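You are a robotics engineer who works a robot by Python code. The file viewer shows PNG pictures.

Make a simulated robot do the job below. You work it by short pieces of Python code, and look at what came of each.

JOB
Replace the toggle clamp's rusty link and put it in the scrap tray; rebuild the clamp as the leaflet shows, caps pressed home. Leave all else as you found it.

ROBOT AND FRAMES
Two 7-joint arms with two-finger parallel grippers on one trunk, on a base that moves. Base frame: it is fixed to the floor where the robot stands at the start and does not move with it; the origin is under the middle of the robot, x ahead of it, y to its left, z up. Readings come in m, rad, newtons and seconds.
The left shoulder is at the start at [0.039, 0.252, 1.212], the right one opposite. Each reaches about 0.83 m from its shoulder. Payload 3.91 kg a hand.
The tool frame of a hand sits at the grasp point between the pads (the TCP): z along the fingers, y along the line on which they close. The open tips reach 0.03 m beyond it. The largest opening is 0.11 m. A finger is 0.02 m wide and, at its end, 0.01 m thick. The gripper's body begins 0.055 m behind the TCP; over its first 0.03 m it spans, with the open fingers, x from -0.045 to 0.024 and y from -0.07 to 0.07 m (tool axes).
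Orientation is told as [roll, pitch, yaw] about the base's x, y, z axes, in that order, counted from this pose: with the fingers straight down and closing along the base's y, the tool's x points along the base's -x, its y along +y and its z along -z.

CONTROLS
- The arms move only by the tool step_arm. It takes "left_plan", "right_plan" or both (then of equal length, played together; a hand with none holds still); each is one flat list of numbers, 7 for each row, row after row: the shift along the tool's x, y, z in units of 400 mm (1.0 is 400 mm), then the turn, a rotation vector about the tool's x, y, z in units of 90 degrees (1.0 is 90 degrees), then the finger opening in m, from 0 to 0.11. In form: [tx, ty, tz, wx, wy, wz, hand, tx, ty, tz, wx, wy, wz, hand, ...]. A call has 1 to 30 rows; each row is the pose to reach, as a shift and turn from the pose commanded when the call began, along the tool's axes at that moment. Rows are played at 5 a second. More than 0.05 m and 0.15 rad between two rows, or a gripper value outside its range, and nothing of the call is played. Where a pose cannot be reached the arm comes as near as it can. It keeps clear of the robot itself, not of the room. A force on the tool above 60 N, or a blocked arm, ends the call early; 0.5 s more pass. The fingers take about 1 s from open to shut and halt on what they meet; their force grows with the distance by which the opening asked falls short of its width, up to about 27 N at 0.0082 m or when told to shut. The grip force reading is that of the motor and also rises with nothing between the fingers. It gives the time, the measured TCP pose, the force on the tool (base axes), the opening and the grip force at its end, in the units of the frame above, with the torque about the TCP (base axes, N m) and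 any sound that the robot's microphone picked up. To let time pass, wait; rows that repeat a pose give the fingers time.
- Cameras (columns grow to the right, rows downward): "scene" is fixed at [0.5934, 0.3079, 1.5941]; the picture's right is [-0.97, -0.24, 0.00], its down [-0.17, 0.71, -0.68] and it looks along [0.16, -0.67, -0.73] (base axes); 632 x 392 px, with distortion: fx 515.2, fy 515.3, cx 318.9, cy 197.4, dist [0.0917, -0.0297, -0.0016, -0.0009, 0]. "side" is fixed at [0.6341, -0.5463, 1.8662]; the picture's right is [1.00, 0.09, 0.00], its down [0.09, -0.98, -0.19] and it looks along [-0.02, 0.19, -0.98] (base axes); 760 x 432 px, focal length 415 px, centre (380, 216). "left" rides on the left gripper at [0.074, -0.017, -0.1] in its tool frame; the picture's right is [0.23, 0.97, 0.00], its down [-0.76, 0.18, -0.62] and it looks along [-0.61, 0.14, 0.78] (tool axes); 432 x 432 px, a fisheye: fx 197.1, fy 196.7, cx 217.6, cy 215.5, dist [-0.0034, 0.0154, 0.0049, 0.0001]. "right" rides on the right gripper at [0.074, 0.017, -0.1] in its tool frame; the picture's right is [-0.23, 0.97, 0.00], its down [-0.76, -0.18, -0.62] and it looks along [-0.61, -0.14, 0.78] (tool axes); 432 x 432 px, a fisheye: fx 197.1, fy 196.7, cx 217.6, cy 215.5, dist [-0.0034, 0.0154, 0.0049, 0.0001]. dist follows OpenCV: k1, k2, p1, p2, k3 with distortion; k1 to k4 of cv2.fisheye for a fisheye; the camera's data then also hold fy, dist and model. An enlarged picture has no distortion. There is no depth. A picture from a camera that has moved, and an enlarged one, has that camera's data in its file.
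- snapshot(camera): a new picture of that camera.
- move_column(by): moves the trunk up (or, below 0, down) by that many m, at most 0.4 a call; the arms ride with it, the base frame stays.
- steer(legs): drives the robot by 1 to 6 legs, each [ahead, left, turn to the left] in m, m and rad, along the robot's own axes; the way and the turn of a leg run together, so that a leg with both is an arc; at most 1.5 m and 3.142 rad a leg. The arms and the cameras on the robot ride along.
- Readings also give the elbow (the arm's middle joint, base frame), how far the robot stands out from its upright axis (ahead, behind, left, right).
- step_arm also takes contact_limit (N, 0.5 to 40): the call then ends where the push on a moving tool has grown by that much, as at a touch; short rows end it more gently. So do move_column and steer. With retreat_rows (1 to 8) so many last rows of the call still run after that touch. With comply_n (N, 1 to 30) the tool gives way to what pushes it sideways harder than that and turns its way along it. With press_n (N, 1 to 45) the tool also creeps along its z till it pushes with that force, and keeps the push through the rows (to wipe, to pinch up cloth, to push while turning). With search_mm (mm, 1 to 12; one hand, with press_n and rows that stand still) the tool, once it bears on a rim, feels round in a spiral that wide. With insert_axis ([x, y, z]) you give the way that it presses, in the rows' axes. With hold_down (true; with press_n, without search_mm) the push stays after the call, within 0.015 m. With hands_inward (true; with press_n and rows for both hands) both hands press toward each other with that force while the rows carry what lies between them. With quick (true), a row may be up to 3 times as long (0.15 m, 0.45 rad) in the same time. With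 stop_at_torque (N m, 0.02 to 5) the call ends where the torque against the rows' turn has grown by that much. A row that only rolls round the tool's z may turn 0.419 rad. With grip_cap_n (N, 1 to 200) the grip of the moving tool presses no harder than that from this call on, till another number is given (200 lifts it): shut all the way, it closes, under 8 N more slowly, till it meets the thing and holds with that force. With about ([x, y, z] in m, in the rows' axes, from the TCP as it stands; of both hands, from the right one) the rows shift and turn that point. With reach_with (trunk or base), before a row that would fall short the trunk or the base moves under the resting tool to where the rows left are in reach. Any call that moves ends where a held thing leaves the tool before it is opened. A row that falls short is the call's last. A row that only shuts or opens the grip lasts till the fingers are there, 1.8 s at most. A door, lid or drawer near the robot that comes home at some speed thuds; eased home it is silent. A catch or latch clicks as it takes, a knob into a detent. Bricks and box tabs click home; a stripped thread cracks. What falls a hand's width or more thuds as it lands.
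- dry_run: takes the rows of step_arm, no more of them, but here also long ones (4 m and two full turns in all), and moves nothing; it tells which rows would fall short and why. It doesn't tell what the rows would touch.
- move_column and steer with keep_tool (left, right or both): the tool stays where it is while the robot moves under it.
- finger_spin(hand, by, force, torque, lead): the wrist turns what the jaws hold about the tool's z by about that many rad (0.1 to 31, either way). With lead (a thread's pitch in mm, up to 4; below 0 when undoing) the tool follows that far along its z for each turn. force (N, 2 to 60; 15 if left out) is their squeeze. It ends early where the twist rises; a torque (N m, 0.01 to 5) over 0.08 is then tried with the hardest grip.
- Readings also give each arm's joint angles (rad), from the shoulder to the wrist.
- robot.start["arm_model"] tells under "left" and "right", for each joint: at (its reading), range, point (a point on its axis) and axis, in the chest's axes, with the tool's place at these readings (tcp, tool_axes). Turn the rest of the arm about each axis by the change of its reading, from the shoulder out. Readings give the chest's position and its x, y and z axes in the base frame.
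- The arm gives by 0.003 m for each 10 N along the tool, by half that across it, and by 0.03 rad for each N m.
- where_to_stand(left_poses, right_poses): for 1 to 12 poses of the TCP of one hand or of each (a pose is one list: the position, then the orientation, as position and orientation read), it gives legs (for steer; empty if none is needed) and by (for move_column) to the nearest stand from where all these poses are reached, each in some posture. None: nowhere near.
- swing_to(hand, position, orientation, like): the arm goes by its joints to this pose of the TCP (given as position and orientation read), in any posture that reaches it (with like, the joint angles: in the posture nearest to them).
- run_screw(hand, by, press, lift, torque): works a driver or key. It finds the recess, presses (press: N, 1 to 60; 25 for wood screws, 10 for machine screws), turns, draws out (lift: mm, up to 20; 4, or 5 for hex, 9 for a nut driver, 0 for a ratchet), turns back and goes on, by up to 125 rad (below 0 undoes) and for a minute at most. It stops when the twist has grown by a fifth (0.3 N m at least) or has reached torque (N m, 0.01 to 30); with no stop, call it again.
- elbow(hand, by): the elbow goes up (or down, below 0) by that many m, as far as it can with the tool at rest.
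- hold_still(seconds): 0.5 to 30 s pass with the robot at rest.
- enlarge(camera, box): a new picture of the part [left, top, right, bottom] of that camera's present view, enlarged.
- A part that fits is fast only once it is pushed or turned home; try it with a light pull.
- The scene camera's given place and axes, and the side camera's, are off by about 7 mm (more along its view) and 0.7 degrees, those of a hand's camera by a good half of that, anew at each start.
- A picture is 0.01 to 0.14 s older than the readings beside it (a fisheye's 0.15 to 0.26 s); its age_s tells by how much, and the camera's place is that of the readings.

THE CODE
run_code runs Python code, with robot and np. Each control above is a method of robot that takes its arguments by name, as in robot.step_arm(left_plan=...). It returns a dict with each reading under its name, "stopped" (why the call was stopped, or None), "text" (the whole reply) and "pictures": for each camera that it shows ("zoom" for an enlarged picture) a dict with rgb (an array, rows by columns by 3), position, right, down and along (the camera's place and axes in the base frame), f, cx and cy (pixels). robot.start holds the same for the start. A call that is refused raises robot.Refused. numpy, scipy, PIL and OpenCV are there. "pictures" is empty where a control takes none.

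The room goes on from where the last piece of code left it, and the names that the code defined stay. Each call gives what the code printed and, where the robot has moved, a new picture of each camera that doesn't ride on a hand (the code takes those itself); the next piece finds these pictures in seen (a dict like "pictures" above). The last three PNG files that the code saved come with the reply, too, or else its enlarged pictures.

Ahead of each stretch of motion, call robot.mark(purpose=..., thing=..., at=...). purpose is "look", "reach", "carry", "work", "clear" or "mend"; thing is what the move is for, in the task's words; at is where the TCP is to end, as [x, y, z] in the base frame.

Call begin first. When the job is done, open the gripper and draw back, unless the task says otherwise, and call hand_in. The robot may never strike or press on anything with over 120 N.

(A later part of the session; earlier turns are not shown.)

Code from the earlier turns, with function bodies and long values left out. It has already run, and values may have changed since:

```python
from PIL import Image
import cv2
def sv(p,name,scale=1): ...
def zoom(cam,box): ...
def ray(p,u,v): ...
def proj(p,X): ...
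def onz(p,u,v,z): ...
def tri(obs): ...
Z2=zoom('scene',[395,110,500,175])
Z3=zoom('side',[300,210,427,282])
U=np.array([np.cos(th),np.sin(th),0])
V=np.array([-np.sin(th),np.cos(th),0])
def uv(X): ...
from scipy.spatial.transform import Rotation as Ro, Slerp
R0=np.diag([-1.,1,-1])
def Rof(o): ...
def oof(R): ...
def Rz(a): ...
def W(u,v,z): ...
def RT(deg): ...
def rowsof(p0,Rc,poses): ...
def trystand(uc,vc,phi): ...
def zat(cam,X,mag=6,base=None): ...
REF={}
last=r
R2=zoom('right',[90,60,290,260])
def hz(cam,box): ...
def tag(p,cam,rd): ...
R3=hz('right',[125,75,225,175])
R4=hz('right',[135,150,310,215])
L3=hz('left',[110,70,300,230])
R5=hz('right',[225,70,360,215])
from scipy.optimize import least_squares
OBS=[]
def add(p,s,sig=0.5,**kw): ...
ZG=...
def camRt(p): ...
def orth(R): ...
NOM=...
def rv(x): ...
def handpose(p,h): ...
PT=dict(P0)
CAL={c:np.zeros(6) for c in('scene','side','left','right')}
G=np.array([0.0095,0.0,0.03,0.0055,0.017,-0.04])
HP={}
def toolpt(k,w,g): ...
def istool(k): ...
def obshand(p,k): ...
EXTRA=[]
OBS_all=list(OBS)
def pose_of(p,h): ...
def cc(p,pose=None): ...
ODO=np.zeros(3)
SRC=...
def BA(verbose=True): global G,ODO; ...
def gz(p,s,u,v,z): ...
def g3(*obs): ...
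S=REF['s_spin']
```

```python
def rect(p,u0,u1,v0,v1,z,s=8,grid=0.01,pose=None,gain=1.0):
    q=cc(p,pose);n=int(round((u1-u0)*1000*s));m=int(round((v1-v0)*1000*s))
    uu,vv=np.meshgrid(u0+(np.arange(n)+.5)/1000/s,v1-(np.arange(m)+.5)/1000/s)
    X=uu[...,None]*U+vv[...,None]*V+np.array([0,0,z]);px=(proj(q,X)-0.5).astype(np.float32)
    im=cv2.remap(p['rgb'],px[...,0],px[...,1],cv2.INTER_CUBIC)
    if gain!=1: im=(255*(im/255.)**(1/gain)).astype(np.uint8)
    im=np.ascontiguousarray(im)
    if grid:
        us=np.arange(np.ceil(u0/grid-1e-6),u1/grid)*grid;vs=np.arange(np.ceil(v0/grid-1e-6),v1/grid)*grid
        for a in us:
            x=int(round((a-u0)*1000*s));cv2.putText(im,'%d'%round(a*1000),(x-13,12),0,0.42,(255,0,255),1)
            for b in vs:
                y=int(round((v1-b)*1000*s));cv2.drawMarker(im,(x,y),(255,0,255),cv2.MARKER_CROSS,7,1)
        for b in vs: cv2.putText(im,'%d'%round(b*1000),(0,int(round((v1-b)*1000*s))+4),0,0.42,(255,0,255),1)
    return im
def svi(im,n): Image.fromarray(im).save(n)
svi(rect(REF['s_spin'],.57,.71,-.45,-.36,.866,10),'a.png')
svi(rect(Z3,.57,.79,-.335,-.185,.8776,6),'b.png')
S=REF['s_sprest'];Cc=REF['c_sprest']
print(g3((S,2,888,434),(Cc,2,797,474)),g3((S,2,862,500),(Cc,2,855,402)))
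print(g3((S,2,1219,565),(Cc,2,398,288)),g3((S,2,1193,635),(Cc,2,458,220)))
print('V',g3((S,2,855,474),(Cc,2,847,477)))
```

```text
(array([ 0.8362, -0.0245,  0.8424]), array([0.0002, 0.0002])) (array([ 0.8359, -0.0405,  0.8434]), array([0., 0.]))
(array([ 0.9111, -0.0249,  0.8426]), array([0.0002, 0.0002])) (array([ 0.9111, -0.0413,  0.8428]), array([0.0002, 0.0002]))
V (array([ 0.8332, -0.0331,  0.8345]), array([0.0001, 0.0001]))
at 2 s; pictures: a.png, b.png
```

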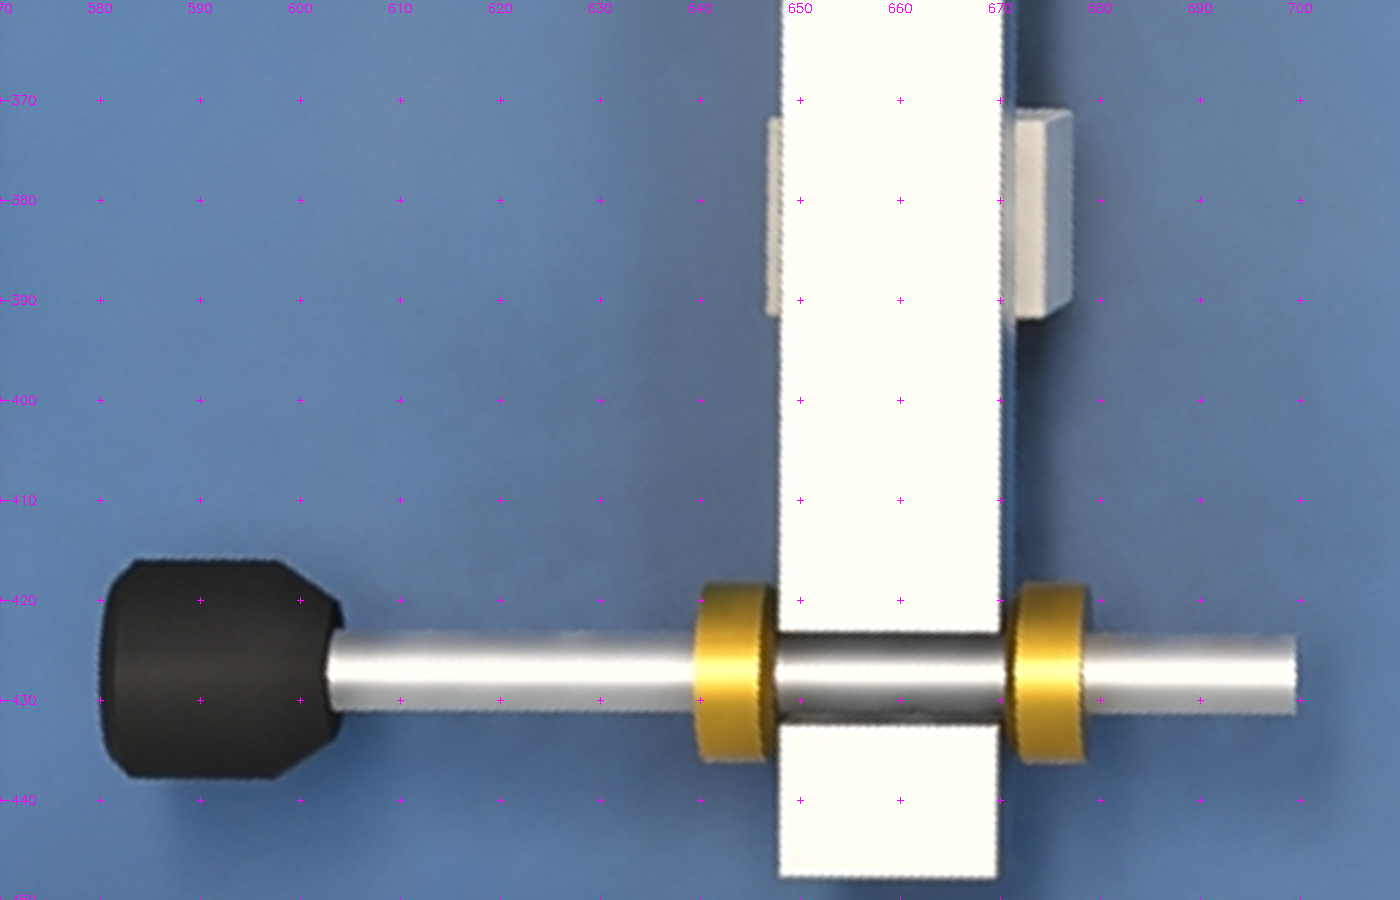

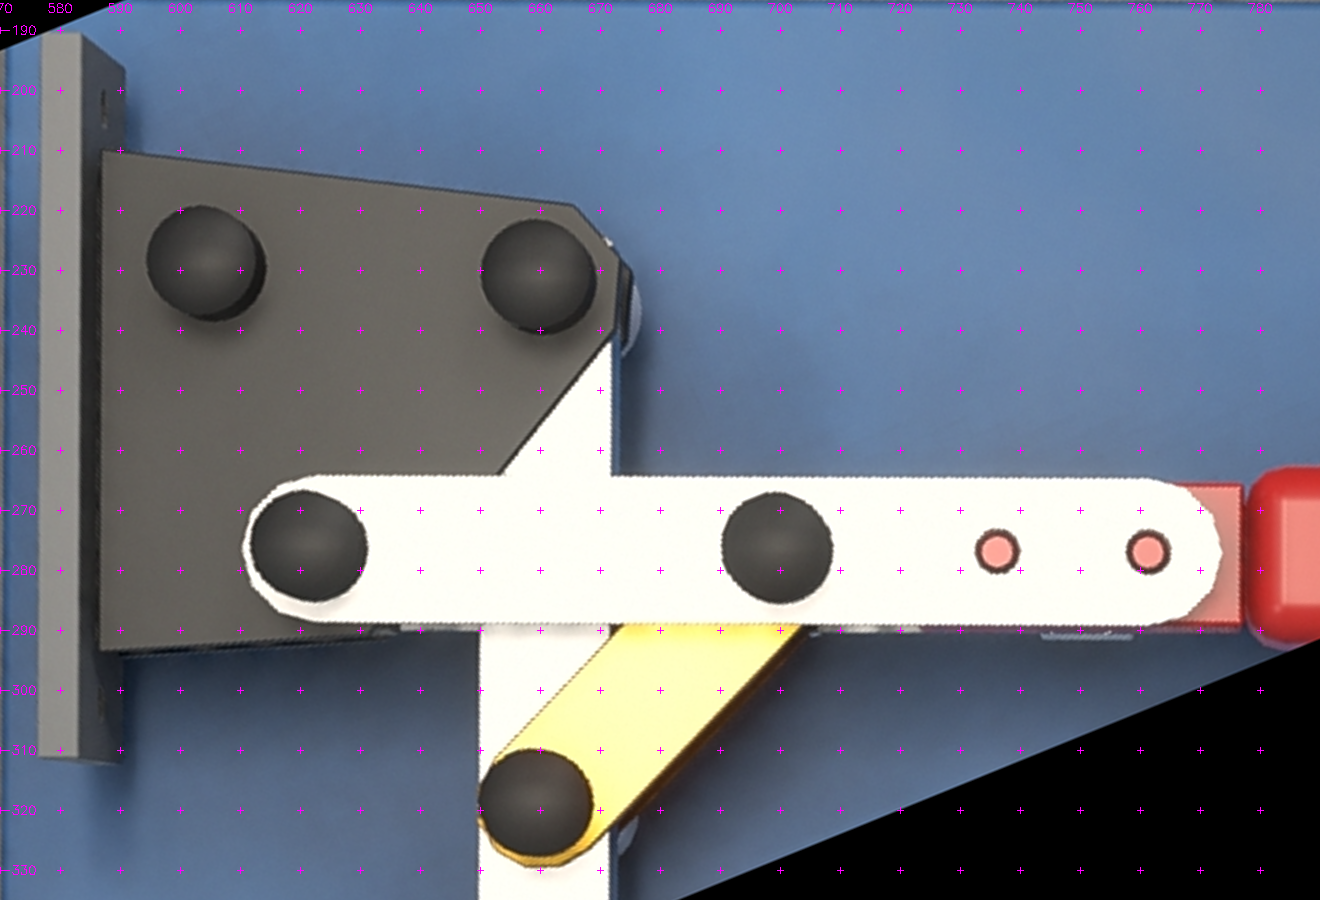

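```python
CMD={h:[np.array(last[h+'_position']),Rof(last[h+'_orientation']),0.11] for h in('left','right')}
LOG=[]
def dense(way,blend):
    # way: list of (p,R,w); corners rounded
    R0_=way[0][1];Q=[np.concatenate([p,Ro.from_matrix(R@R0_.T).as_rotvec(),[w]]) for p,R,w in way]
    pts=[Q[0]];cur=Q[0]
    for i in range(1,len(Q)):
        if i<len(Q)-1:
            l1=np.linalg.norm((Q[i]-Q[i-1])[:3])+1e-9;l2=np.linalg.norm((Q[i+1]-Q[i])[:3])+1e-9
            a=Q[i]+(Q[i-1]-Q[i])*min(0.45,blend/l1);b=Q[i]+(Q[i+1]-Q[i])*min(0.45,blend/l2)
            pts+=[cur+(a-cur)*t for t in np.linspace(0,1,60)[1:]]
            pts+=[(1-t)**2*a+2*t*(1-t)*Q[i]+t*t*b for t in np.linspace(0,1,30)[1:]];cur=b
        else: pts+=[cur+(Q[i]-cur)*t for t in np.linspace(0,1,60)[1:]]
    return np.array(pts),R0_
def path(h,way,step=0.042,acc=0.012,blend=0.03,n=None):
    pts,R0_=dense([tuple(CMD[h])]+way,blend);d=np.diff(pts,axis=0)
    ds=np.maximum(np.linalg.norm(d[:,:3],axis=1),np.linalg.norm(d[:,3:6],axis=1)*0.042/0.135)+1e-9
    s=np.concatenate([[0],np.cumsum(ds)]);L=s[-1]
    prof=lambda k:np.array([min(step,acc*(i+.6),acc*(k-i-.4)) for i in range(k)])
    k=1
    while prof(k).sum()<L:k+=1
    k=max(k,n or 0);v=prof(k);ss=np.cumsum(v)/v.sum()*L
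    q=np.stack([np.interp(ss,s,pts[:,j]) for j in range(7)],1)
    return [(x[:3],rv(x[3:6])@R0_,x[6]) for x in q]
def show(r,h='right'):
    P=np.array(r[h+'_position']);F=np.array(r[h+'_force']);R=Rof(r[h+'_orientation'])
    print('t',r['time_s'],'tcp',uv(P),'err',(uv(P-CMD[h][0])*1000).round(1),'rot',(uv(Ro.from_matrix(R@CMD[h][1].T).as_rotvec())*1000).round(0),'F',uv(F).round(1),'T',uv(np.array(r[h+'_ft_torque'])).round(2),'w',r[h+'_width'],'g',r[h+'_finger_force'],'stop',r['stopped'],[l for l in r['text'].split('\n') if not l.startswith(('time_s','left_','right_','trunk','robot x','stands','chest'))])
def play(right=None,left=None,**kw):
    global last
    n=len(right or left)
    for i in range(0,n,30):
        a={}
        for h,ps in(('right',right),('left',left)):
            if ps: a[h+'_plan']=rowsof(CMD[h][0],CMD[h][1],ps[i:i+30])
        r=robot.step_arm(**a,**kw);last=r
        for h,ps in(('right',right),('left',left)):
            if ps: CMD[h]=list(ps[i:i+30][-1])
        show(r);LOG.append((list(CMD['right']),{k:v for k,v in r.items() if k!='pictures'}))
        if r['stopped']: raise RuntimeError('stopped: '+str(r['stopped']))
    return r
def go(*way,hold=0,step=0.042,acc=0.012,blend=0.03,**kw):
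    ps=path('right',list(way),step,acc,blend);return play(right=ps+[ps[-1]]*hold,**kw)
def PW(u,v,z,a,w): return (W(u,v,z),RT(a),w)
def hzat(X,half=0.035,cam='right'):
    P,R=np.array(last[cam+'_position']),Rof(last[cam+'_orientation'])
    t=P+R@(NOM[cam][0]+CAL[cam][:3]);d=(R@NOM[cam][1]@rv(CAL[cam][3:])).T@(X-t)
    a=np.arctan2(np.hypot(d[0],d[1]),d[2]);ad=a*(1-.0034*a*a+.0154*a**4+.0049*a**6);c=np.array([217.6,215.5])+197*ad*d[:2]/np.hypot(d[0],d[1])
    hw=max(34,197*half/np.linalg.norm(d))
    return hz(cam,[max(0,c[0]-hw),max(0,c[1]-hw),min(432,c[0]+hw),min(432,c[1]+hw)])
def fz(cam,X,mag=6):
    b=dict(robot.start['pictures'][cam]);b['cam']=cam;p=zat(cam,X,mag,cc(b));tag(p,cam,last);return p
rp=path('right',[PW(.628,-.427,.99,0,.035),PW(.628,-.427,.93,0,.03)],blend=0.05)
lp=path('left',[(np.array([0.70,0.37,1.11]),Rz(0.5)@R0,0.11)],n=len(rp))
print(len(rp),len(lp))
d=robot.dry_run(right_plan=rowsof(*CMD['right'][:2],rp),left_plan=rowsof(*CMD['left'][:2],lp));print(d['text'])
if 'every row' in d['text']:
    robot.mark(purpose='reach',thing='spindle of the toggle clamp',at=W(.628,-.427,.891).tolist())
    r=play(right=rp,left=lp);print(r['text'],r['pictures'].keys());print('elbow',uv(np.array(r['right_elbow'])))
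    H1=hzat(W(.64,-.427,.875),.06);sv(H1,'a.png',2.5);Y1=fz('scene',W(.64,-.42,.895));sv(Y1,'b.png',2)
```

```text
12 13
Traceback (most recent call last):
  File "code22", line 56, in <module>
    d=robot.dry_run(right_plan=rowsof(*CMD['right'][:2],rp),left_plan=rowsof(*CMD['left'][:2],lp));print(d['text'])
Refused: give rows for one hand, or as many for the one as for the other
at 2 s; pictures: none, as the robot has not moved
```

```python
rp=path('right',[PW(.628,-.427,.99,0,.035),PW(.628,-.427,.93,0,.03)],blend=0.05,n=len(lp))
d=robot.dry_run(right_plan=rowsof(*CMD['right'][:2],rp),left_plan=rowsof(*CMD['left'][:2],lp));print(d['text'])
if 'every row' in d['text']:
    robot.mark(purpose='reach',thing='spindle of the toggle clamp',at=W(.628,-.427,.891).tolist())
    r=play(right=rp,left=lp);print(r['text'],r['pictures'].keys());print('elbow',uv(np.array(r['right_elbow'])))
    H1=hzat(W(.64,-.427,.875),.06);sv(H1,'a.png',2.5);Y1=fz('scene',W(.64,-.42,.895));sv(Y1,'b.png',2)
```

```text
every row is in reach
t 4.9 tcp [ 0.6255 -0.4273  0.9297] err [-2.5 -0.3 -0.3] rot [ 6. -3.  1.] F [ 0.3 -0.6 -0.2] T [-0.03 -0.02  0.01] w 0.0318 g 0.0 stop None ["left joints allow a turn about the tool's z of: [1.222, -4.712]", "right joints allow a turn about the tool's z of: [3.665, -2.967]"]
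time_s: 4.9
left_position: [0.6985, 0.368, 1.1093]
left_orientation: [0.002, -0.004, 0.502]
left_force: [-0.7, 0.4, 0.1]
left_ft_torque: [0.03, 0.0, 0.0]
left_width: 0.11
left_finger_force: 0.0
left_joint angles: [2.084, 1.164, -1.534, 2.066, -1.395, 1.73, -1.723]
left_elbow: [0.4906, 0.5913, 1.2465]
right_position: [0.4732, -0.5915, 0.9297]
right_orientation: [0.006, -0.003, -0.296]
right_force: [0.1, -0.7, -0.2]
right_ft_torque: [-0.03, -0.01, 0.01]
right_width: 0.0318
right_finger_force: 0.0
right_joint angles: [0.675, 2.115, -1.274, 1.908, 1.976, -0.67, -0.016]
right_elbow: [0.2891, -0.5094, 1.3534]
left joints allow a turn about the tool's z of: [1.222, -4.712]
right joints allow a turn about the tool's z of: [3.665, -2.967]
trunk travel left (down, up): [-0.467, 0.047]
robot x, y, heading: [0.2962, 0.0447, -0.005]
stands out: [0.453, 0.28, 0.614, 0.697]
chest position: [0.3152, 0.0438, 1.2181]
chest axes: [[0.9528, -0.0017, -0.3037], [0.0017, 1.0, 0.0], [0.3037, -0.0005, 0.9528]] dict_keys([])
elbow [ 0.4254 -0.4026  1.3534]
at 5 s; pictures: scene, side, a.png, b.png
```

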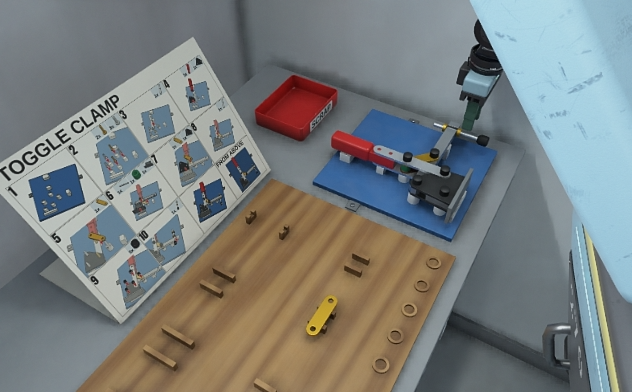

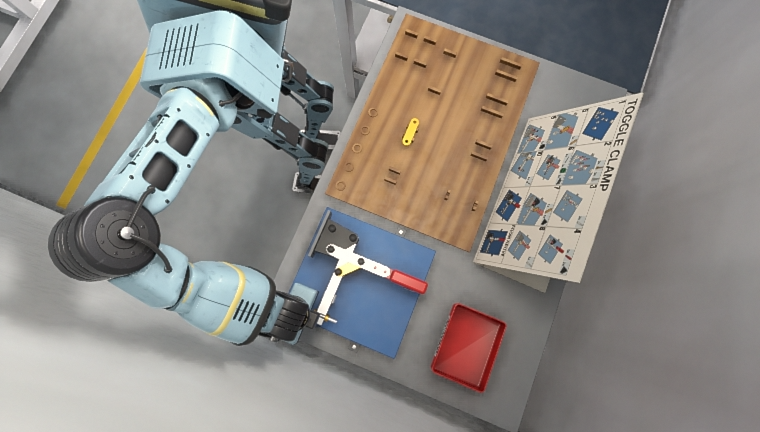

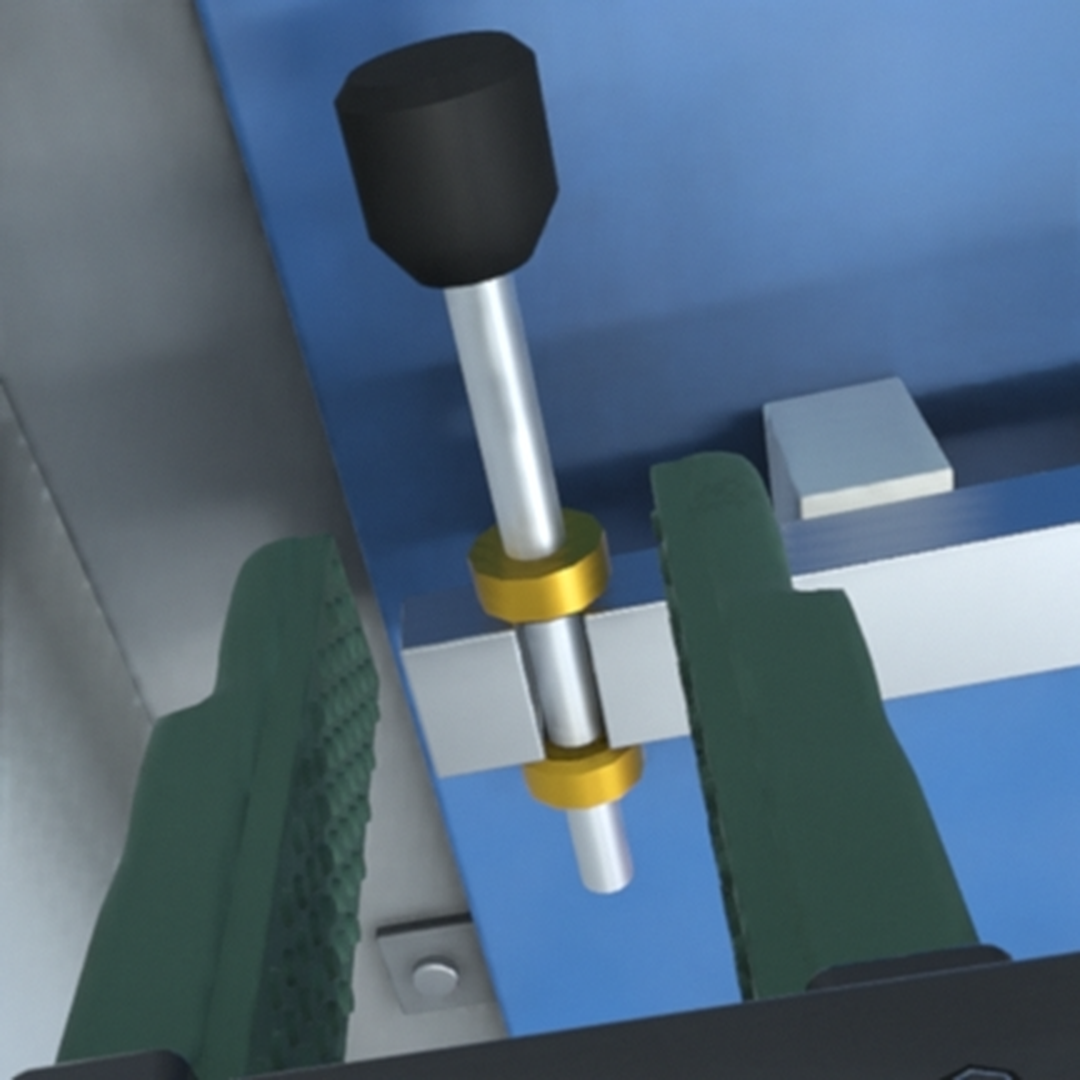

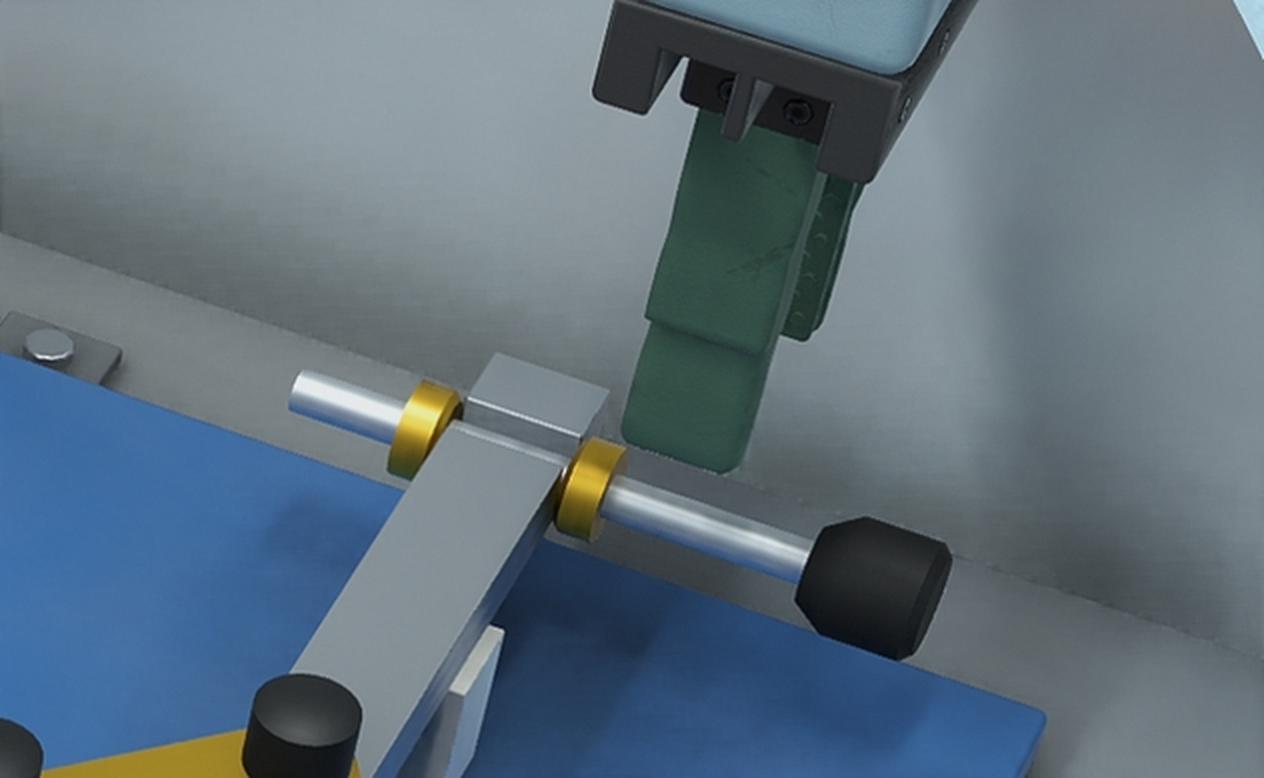

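```python
H1b=hzat(W(.64,-.427,.875),.06)
print(H1['age_s'],H1b['age_s'],H1['position'],H1b['position'],np.abs(H1['rgb'].astype(int)-H1b['rgb']).mean())
g=lambda p:cv2.cvtColor(p['rgb'],cv2.COLOR_RGB2GRAY).astype(np.float32)
print(cv2.phaseCorrelate(g(H1)[:170],g(H1b)[:170]))
S=REF['s_spin']
add(S,2,e1=(574,619),e2=(673,660),e3=(625,498),e4=(725,541),w1=(683,345),w2=(722,253))
add(Z2,2,e1=(787,172),e2=(675,136),e3=(741,248),e4=(632,208),w1=(683,412),w2=(643,477))
add(Y1,2,Spp=(797,110))
for k,(a,b) in dict(e1=(402,650),e2=(440,777),e3=(585,616),e4=(611,749),w1=(801,498),w2=(953,468),bolt2=(436,979)).items():
    if k not in PT: PT[k]=tri([(cc(o[0]),o[2],o[3]) for o in OBS if o[1]==k])[0]
    print(k,uv(PT[k]),gz(H1,2.5,a,b,PT[k][2]))
print(uv(handpose(H1,'right')[0]))
```

```text
0.234 0.234 [ 0.4068 -0.5556  1.0313] [ 0.4068 -0.5556  1.0313] 1.9293695701874713
((0.003160018562368805, 0.005594471391546563), 0.9629070851047343)
e1 [ 0.6491 -0.4468  0.8725] [ 0.649  -0.4463  0.8725]
e2 [ 0.6701 -0.4466  0.8725] [ 0.6707 -0.4464  0.8725]
e3 [ 0.649  -0.4221  0.8727] [ 0.6491 -0.422   0.8727]
e4 [ 0.67   -0.4223  0.873 ] [ 0.6708 -0.4222  0.873 ]
w1 [ 0.646  -0.3918  0.8584] [ 0.6465 -0.3915  0.8584]
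w2 [ 0.6461 -0.3723  0.8581] [ 0.6467 -0.3716  0.8581]
bolt2 [ 0.7599 -0.4696  0.8231] [ 0.7594 -0.4693  0.8231]
[ 0.6255 -0.428   0.9304]
at 5 s; pictures: 056_zoom.png
```

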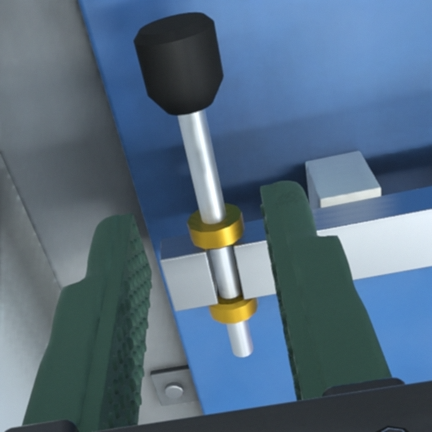

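```python
add(H1,2.5,e1=(402,650),e2=(440,777),e3=(585,616),e4=(611,749),w1=(801,498),w2=(953,468),bolt2=(436,979),Tpm=(332,537),Tpp=(650,467),Tmm=(378,680))
ZG.append(['e1','e2','e3','e4'])
BA(['A','B','C','D','E','e1','e3','k1','bc'])
CMD['right'][0]=CMD['right'][0]+W(-.0023,-.0006,0);CMD['right'][1]=rv(W(.004,-.003,0))@CMD['right'][1]
robot.mark(purpose='reach',thing='spindle of the toggle clamp',at=W(.628,-.4272,.891).tolist())
ps=path('right',[PW(.628,-.4272,.891,0,.03)],acc=0.008)
play(right=ps+[PW(.628,-.4272,.891,0,0.0)])
H2=hzat(W(.64,-.427,.87),.055);sv(H2,'a.png',2);Y2=fz('scene',W(.64,-.42,.88));sv(Y2,'b.png',1.6)
```

```text
cost 95.7 rms 0.73 [('scene', 0.0, 'e4', array([-3.6,  0.1]))]
scene [  1.3  -4.1 -13.9  -3.1  14.2  10.2] [1.3 1.  2.3 1.3 1.5 1.4]
side [ 2.7  1.7  2.4 -2.5  1.8  0.3] [1.9 1.8 2.2 1.9 2.1 1. ]
left [ 3.8  1.1  0.7 -6.6 -1.  -4.9] [0.4 0.3 1.9 2.1 1.8 1.4]
right [ 5.7 -2.6 -4.6 -0.6  5.3 -5.8] [0.3 0.3 1.9 1.7 1.5 1. ]
G [  9.45   0.96  31.9    5.52  17.61 -48.11] [0.06 0.12 1.87 0.07 1.34 2.12] odo [-11.   -3.4   1.4]
A [ 0.6045 -0.2295  0.8914] [0.4 0.4 1.9]
B [ 0.6596 -0.2319  0.8914] [0.4 0.4 1.9]
C [ 0.6222 -0.2765  0.8969] [0.4 0.4 1.9]
D [ 0.6991 -0.277   0.8969] [0.4 0.4 1.9]
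E [ 0.6589 -0.3187  0.8915] [0.4 0.4 1.9]
bc [ 0.5406 -0.1455  0.823 ] [0.4 0.4 2. ]
e1 [ 0.6471 -0.4463  0.8743] [0.5 0.5 1.9]
e3 [ 0.6472 -0.4218  0.8744] [0.4 0.4 1.9]
k1 [ 0.6698 -0.0486  0.8394] [0.5 0.4 2.1]
('left', 0.0) [-0.1  0.2  0.1  0.8  0.  -0.7]
('right', 0.0) [ 0.8  0.1  0.1  0.3 -1.  -0.2]
('right', 1.7) [-0.2  0.1 -0.   0.   1.1  1.3]
('left', 1.7) [ 0.2 -0.1 -0.  -0.1 -0.4 -0.4]
('left', 1.9) [-0.1  0.1  0.1 -0.1 -0.  -0. ]
('right', 1.9) [-0.5 -0.1  0.1  0.1 -0.1  0.2]
('right', 4.9) [ 0.1 -0.3 -0.2 -0.7  0.3  0.1]
t 6.9 tcp [ 0.6288 -0.4266  0.8911] err [0.8 0.6 0.1] rot [ 1.  2. -1.] F [0.  0.  0.7] T [ 0.05 -0.02 -0.05] w 0.0067 g 27.4 stop None ["right joints allow a turn about the tool's z of: [3.665, -3.142]"]
at 7 s; pictures: scene, side, a.png, b.png
```

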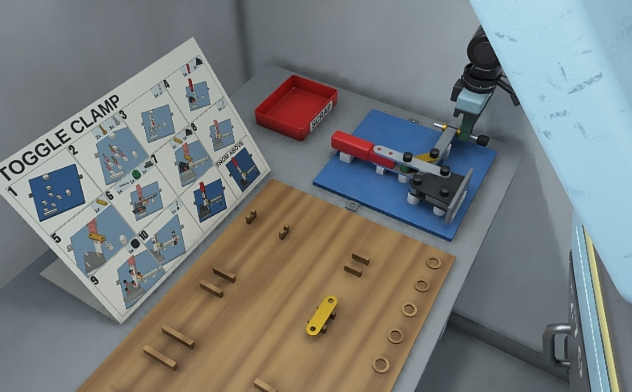

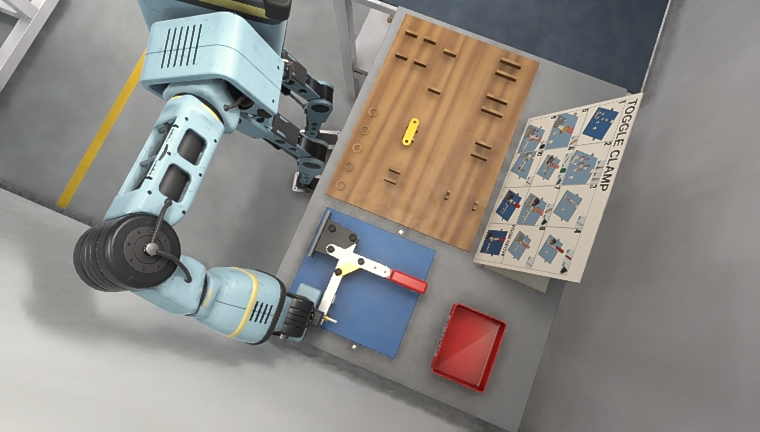

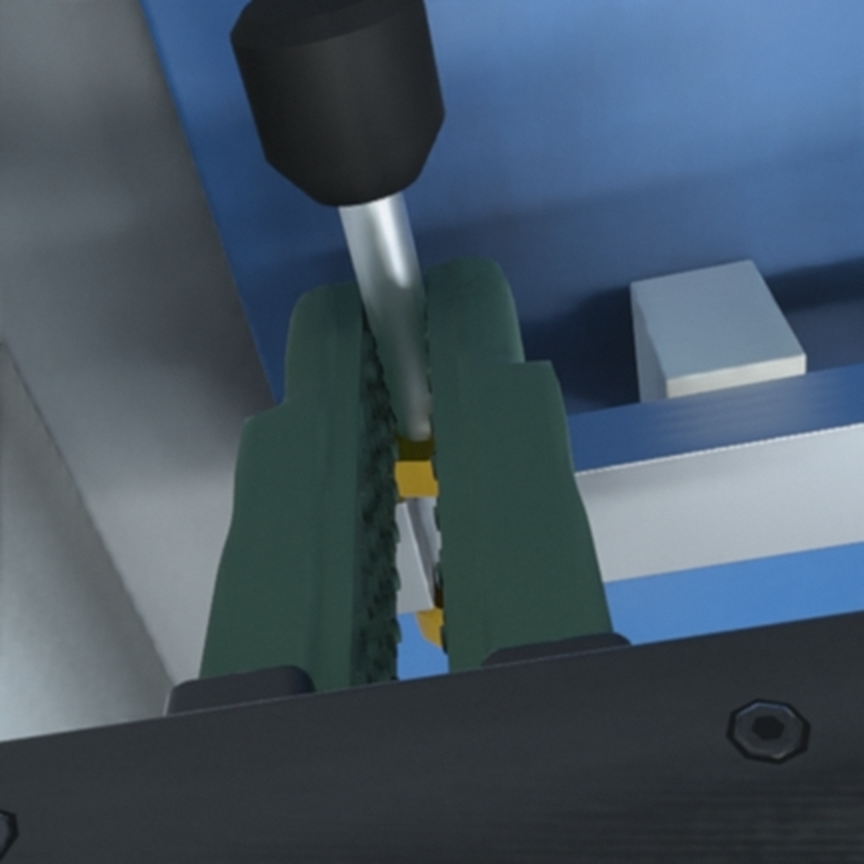

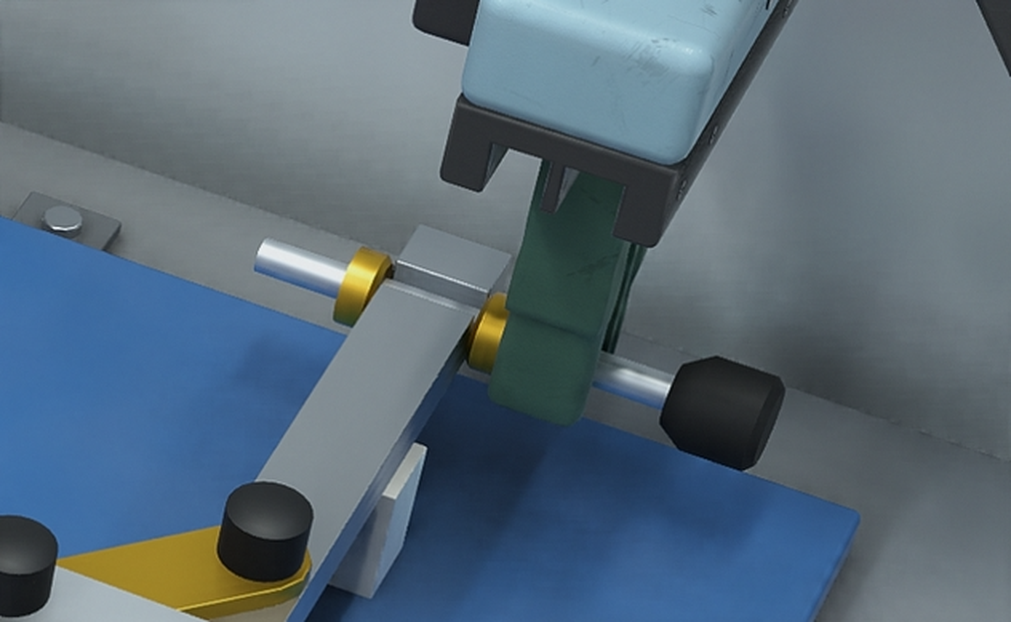

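```python
GR={'spindle':(list(CMD['right']),handpose(H2,'right'),H2)}
robot.mark(purpose='work',thing='spindle of the toggle clamp',at=W(.628,-.4272,.912).tolist())
try: go(PW(.628,-.4272,.912,0,0),step=0.005,acc=0.003,contact_limit=18)
except RuntimeError as e: print(e)
H3=hzat(W(.64,-.427,.89),.055);sv(H3,'a.png',2);Y3=fz('scene',W(.64,-.42,.88));sv(Y3,'b.png',1.6)
S=REF['s_sprest'];Cc=REF['c_sprest']
add(S,2,q1=(888,434),q2=(862,500),q3=(1219,565),q4=(1193,635));add(Cc,2,q1=(797,474),q2=(855,402),q3=(398,288),q4=(458,220))
for k in('q1','q2','q3','q4'): PT[k]=tri([(cc(o[0]),o[2],o[3]) for o in OBS if o[1]==k])[0];print(uv(PT[k]))
```

```text
t 8.6 tcp [ 0.6283 -0.4291  0.9125] err [ 0.3 -1.9  0.5] rot [1. 0. 1.] F [-0.2 -0.9 -1.2] T [-0.03  0.   -0.03] w 0.0066 g 27.0 stop None ["right joints allow a turn about the tool's z of: [3.665, -2.967]", 'heard: pop']
[ 0.8352 -0.025   0.8435]
[ 0.8348 -0.0409  0.8444]
[ 0.91   -0.0255  0.8435]
[ 0.9099 -0.0419  0.8437]
at 9 s; pictures: scene, side, a.png, b.png
```

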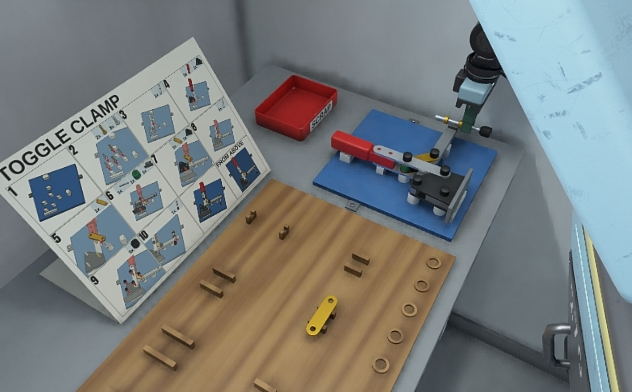

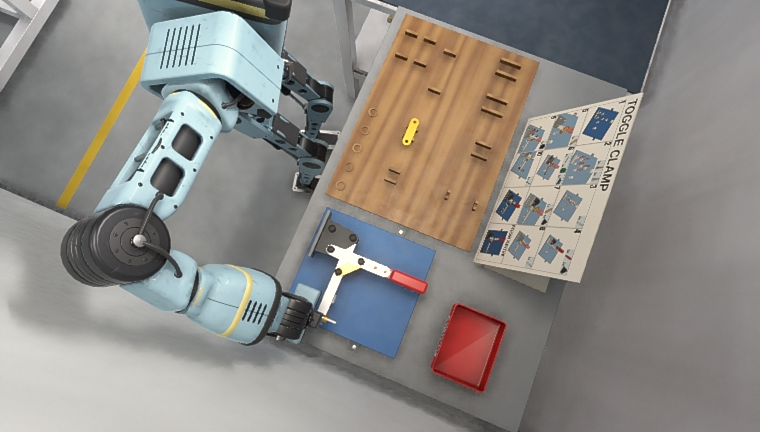

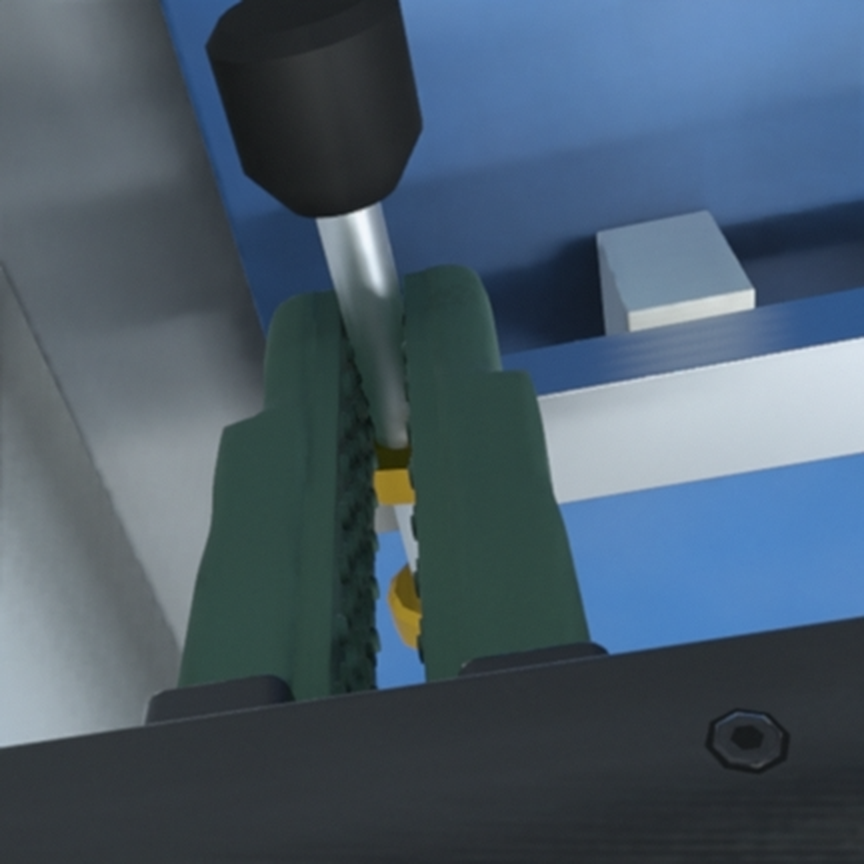

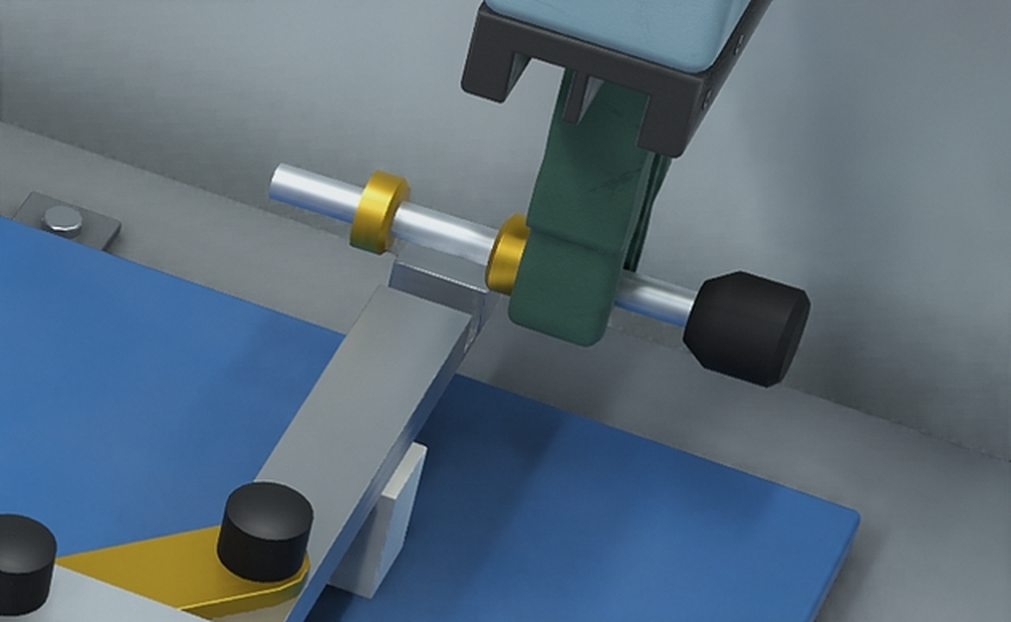

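```python
robot.mark(purpose='carry',thing='spindle of the toggle clamp',at=W(.8528,-.0332,.8635).tolist())
go(PW(.635,-.42,.97,0,0),PW(.8528,-.0332,.96,-0.3,0),PW(.8528,-.0332,.879,-0.3,0),blend=0.05)
H4=hzat(W(.86,-.033,.85),.055);sv(H4,'a.png',2.5);Y4=fz('scene',W(.865,-.033,.85),5);sv(Y4,'b.png',2)
Y5=fz('side',W(.66,-.38,.87));svi(np.hstack([rect(REF['s_spin'],.63,.70,-.45,-.30,.8744,6),rect(Y5,.63,.70,-.45,-.30,.8744,6)]),'c.png')
print(uv(handpose(H4,'right')[0]))
```

```text
t 12.6 tcp [ 0.8526 -0.0307  0.8777] err [-0.2  2.5 -1.3] rot [2. 2. 4.] F [-0.1  0.3  0.1] T [ 0.03  0.04 -0.01] w 0.0066 g 26.7 stop None ["right joints allow a turn about the tool's z of: [2.094, -4.014]"]
[ 0.853  -0.0308  0.8782]
at 13 s; pictures: scene, side, a.png, b.png, c.png
```

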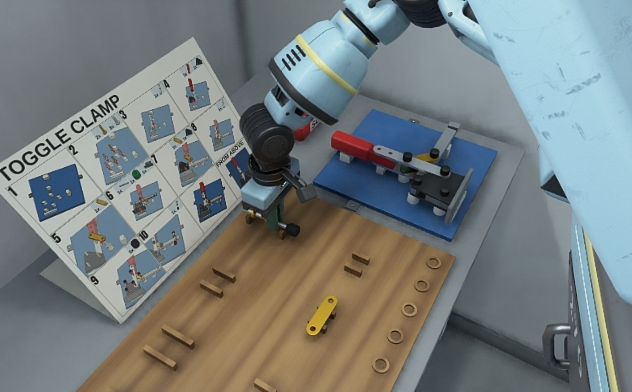

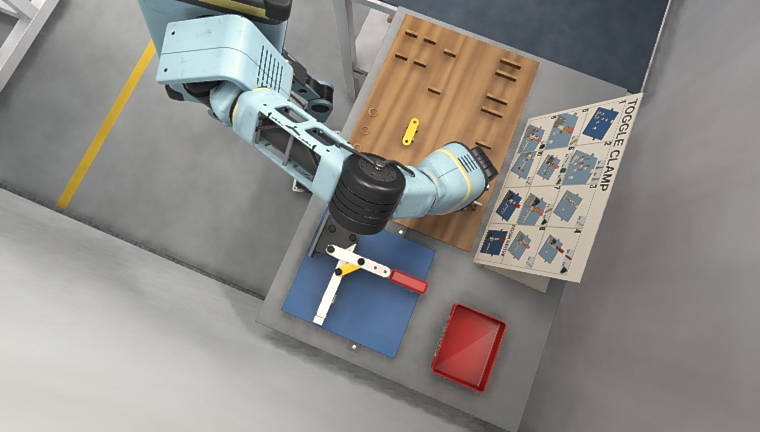

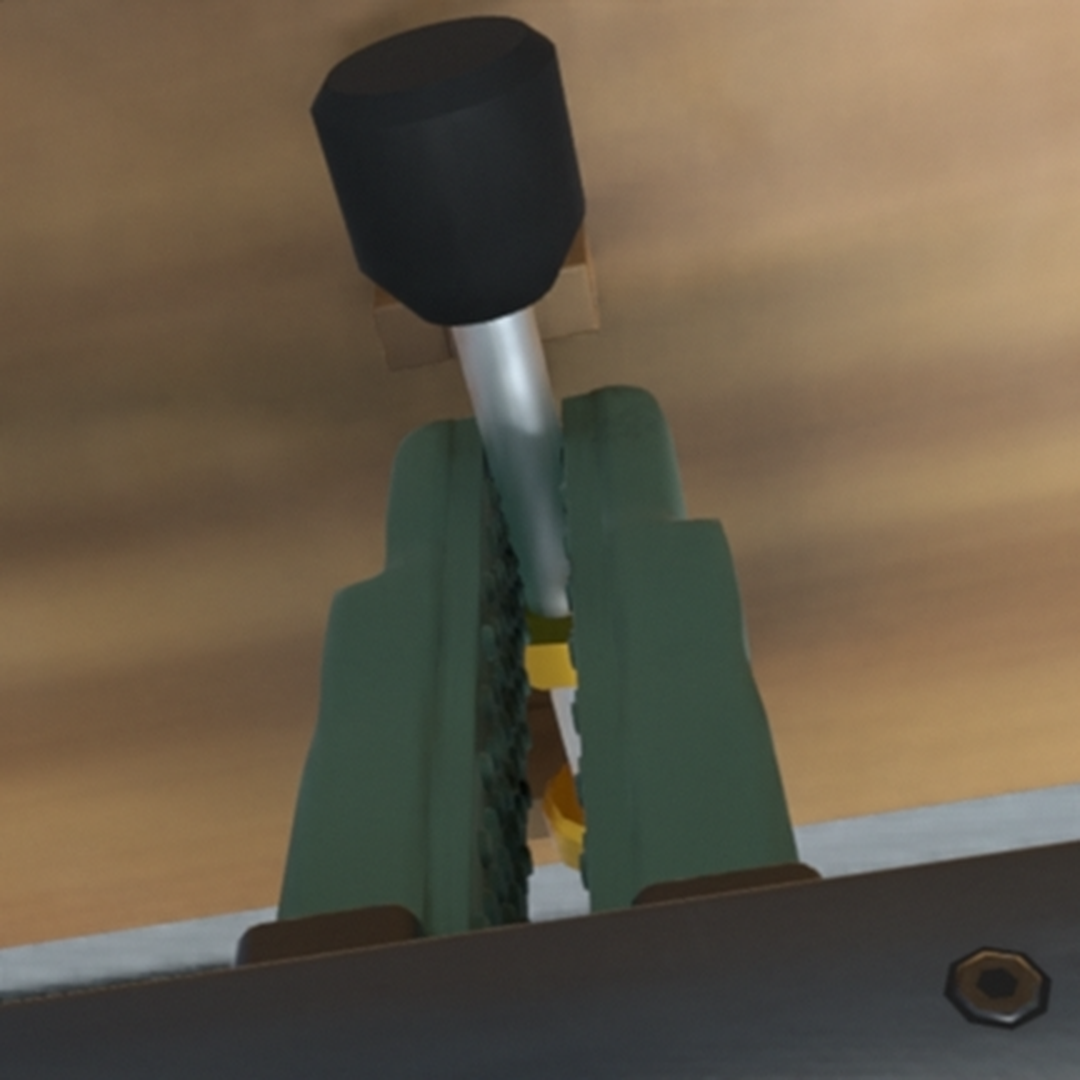

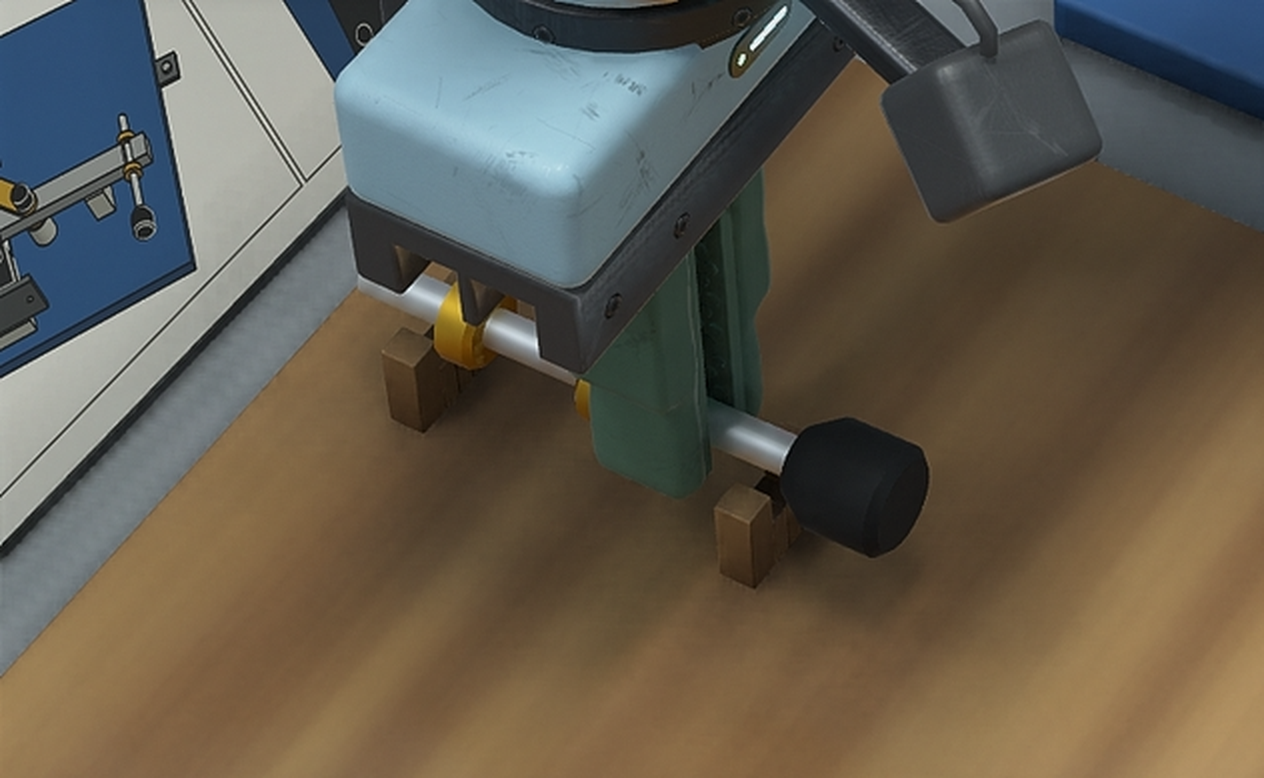

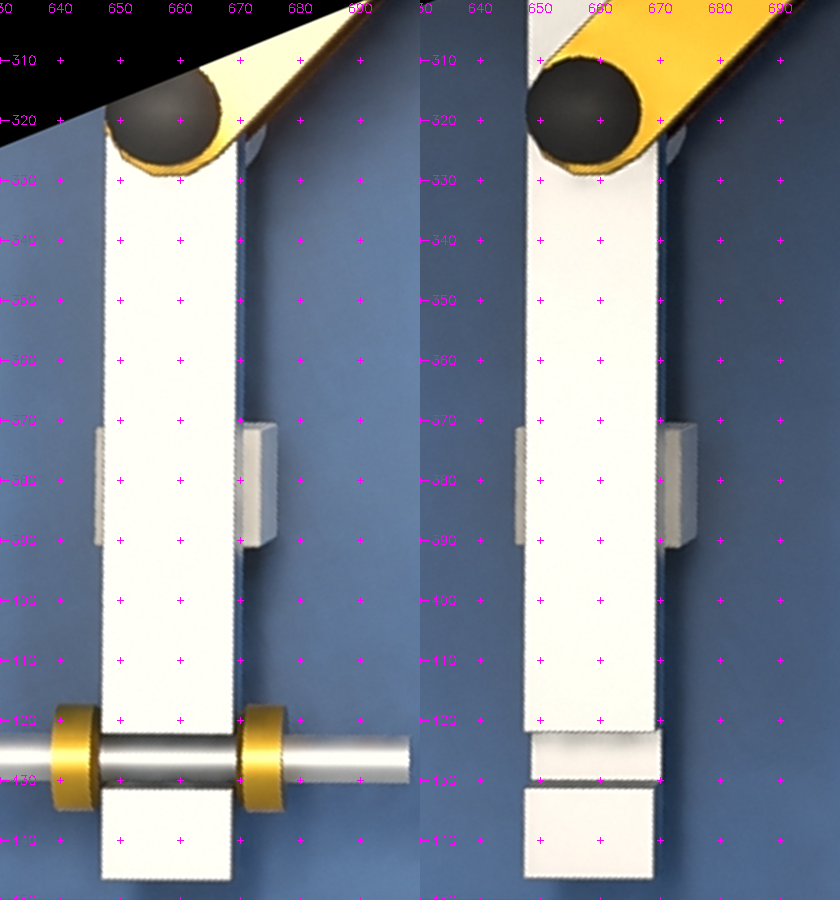

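```python
def intool(p,s,u,v,axis,val,pose=None):
    P,R=pose or pose_of(p,'right');q=cc(p,pose if p['cam']=='right' else None);o=R.T@(q['position']-P);d=R.T@ray(q,u/s,v/s)
    return ((o+d*(val-o[axis])/d[axis])*1000).round(1)
for a,b in [(374,306),(389,370),(590,263),(599,329)]: print(gz(H4,2.5,a,b,.8438))
ps=handpose(H4,'right')
print(intool(Y4,2,425,298,1,0,ps),intool(Y4,2,515,339,1,0,ps),intool(Y4,2,780,452,1,0,ps))
ps=handpose(H3,'right')
print(intool(Y3,1.6,277,181,1,0,ps),intool(Y3,1.6,680,305,1,0,ps))
ps=handpose(H2,'right')
print(intool(Y2,1.6,261,256,1,0,ps),intool(Y2,1.6,660,388,1,0,ps))
for p,s,a,b in [(H2,2,231,37),(H3,2,206,48),(H4,2.5,310,110)]: print(intool(p,s,a,b,2,.0235))
```

```text
[ 0.8297 -0.0437  0.8438]
[ 0.8371 -0.0442  0.8438]
[ 0.8302 -0.0208  0.8438]
[ 0.8375 -0.0212  0.8438]
[-56.2  -0.   25.2] [-35.8  -0.   25.3] [22.7  0.  23.3]
[-69.4   0.   25.7] [22.8  0.  23.5]
[-69.5  -0.   24. ] [23.4  0.  23.4]
[ 46.6 -10.6  23.5]
[ 46.3 -11.   23.5]
[ 46.5 -11.2  23.5]
at 13 s; pictures: none, as the robot has not moved
```

```python
def here():
    p=robot.snapshot(camera='right')['pictures']['right'];tag(p,'right',last);return handpose(p,'right')
def rel(du=0,dv=0,dz=0,da=0,w=None):
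    p,R,w0=CMD['right'];return (p+W(du,dv,dz)/1000,Rz(np.radians(da))@R,w0 if w is None else w)
def touch(*way,lim=3,step=0.004,acc=0.003,**kw):
    try:
        go(*way,step=step,acc=acc,blend=0.002,contact_limit=lim,**kw);return False
    except RuntimeError as e:
        CMD['right'][0]=here()[0];print('touched at',uv(CMD['right'][0]));return True
touch(rel(-.7,-2,-3),rel(-.7,-2,-16.5))
print(uv(here()[0]))
H5=hzat(W(.85,-.033,.845),.055);sv(H5,'a.png',2);Y4=fz('scene',W(.865,-.033,.85),5);sv(Y4,'b.png',1.6)
```

```text
t 14.4 tcp [ 0.8519 -0.0343  0.8642] err [-0.2  0.9  1.7] rot [ 4. -0.  2.] F [ 1.1  2.8 -2.5] T [ 0.05 -0.07 -0.04] w 0.0066 g 27.8 stop stopped in row 6 (right hand): the force on the tool changed by as much as was asked; the commanded pose now lies on the row's line, as far along as the tool got ["right joints allow a turn about the tool's z of: [2.094, -4.014]", "stopped in row 6 (right hand): the force on the tool changed by as much as was asked; the commanded pose now lies on the row's line, as far along as the tool got"]
touched at [ 0.852  -0.0348  0.8653]
[ 0.852  -0.0348  0.8653]
at 14 s; pictures: scene, side, a.png, b.png
```

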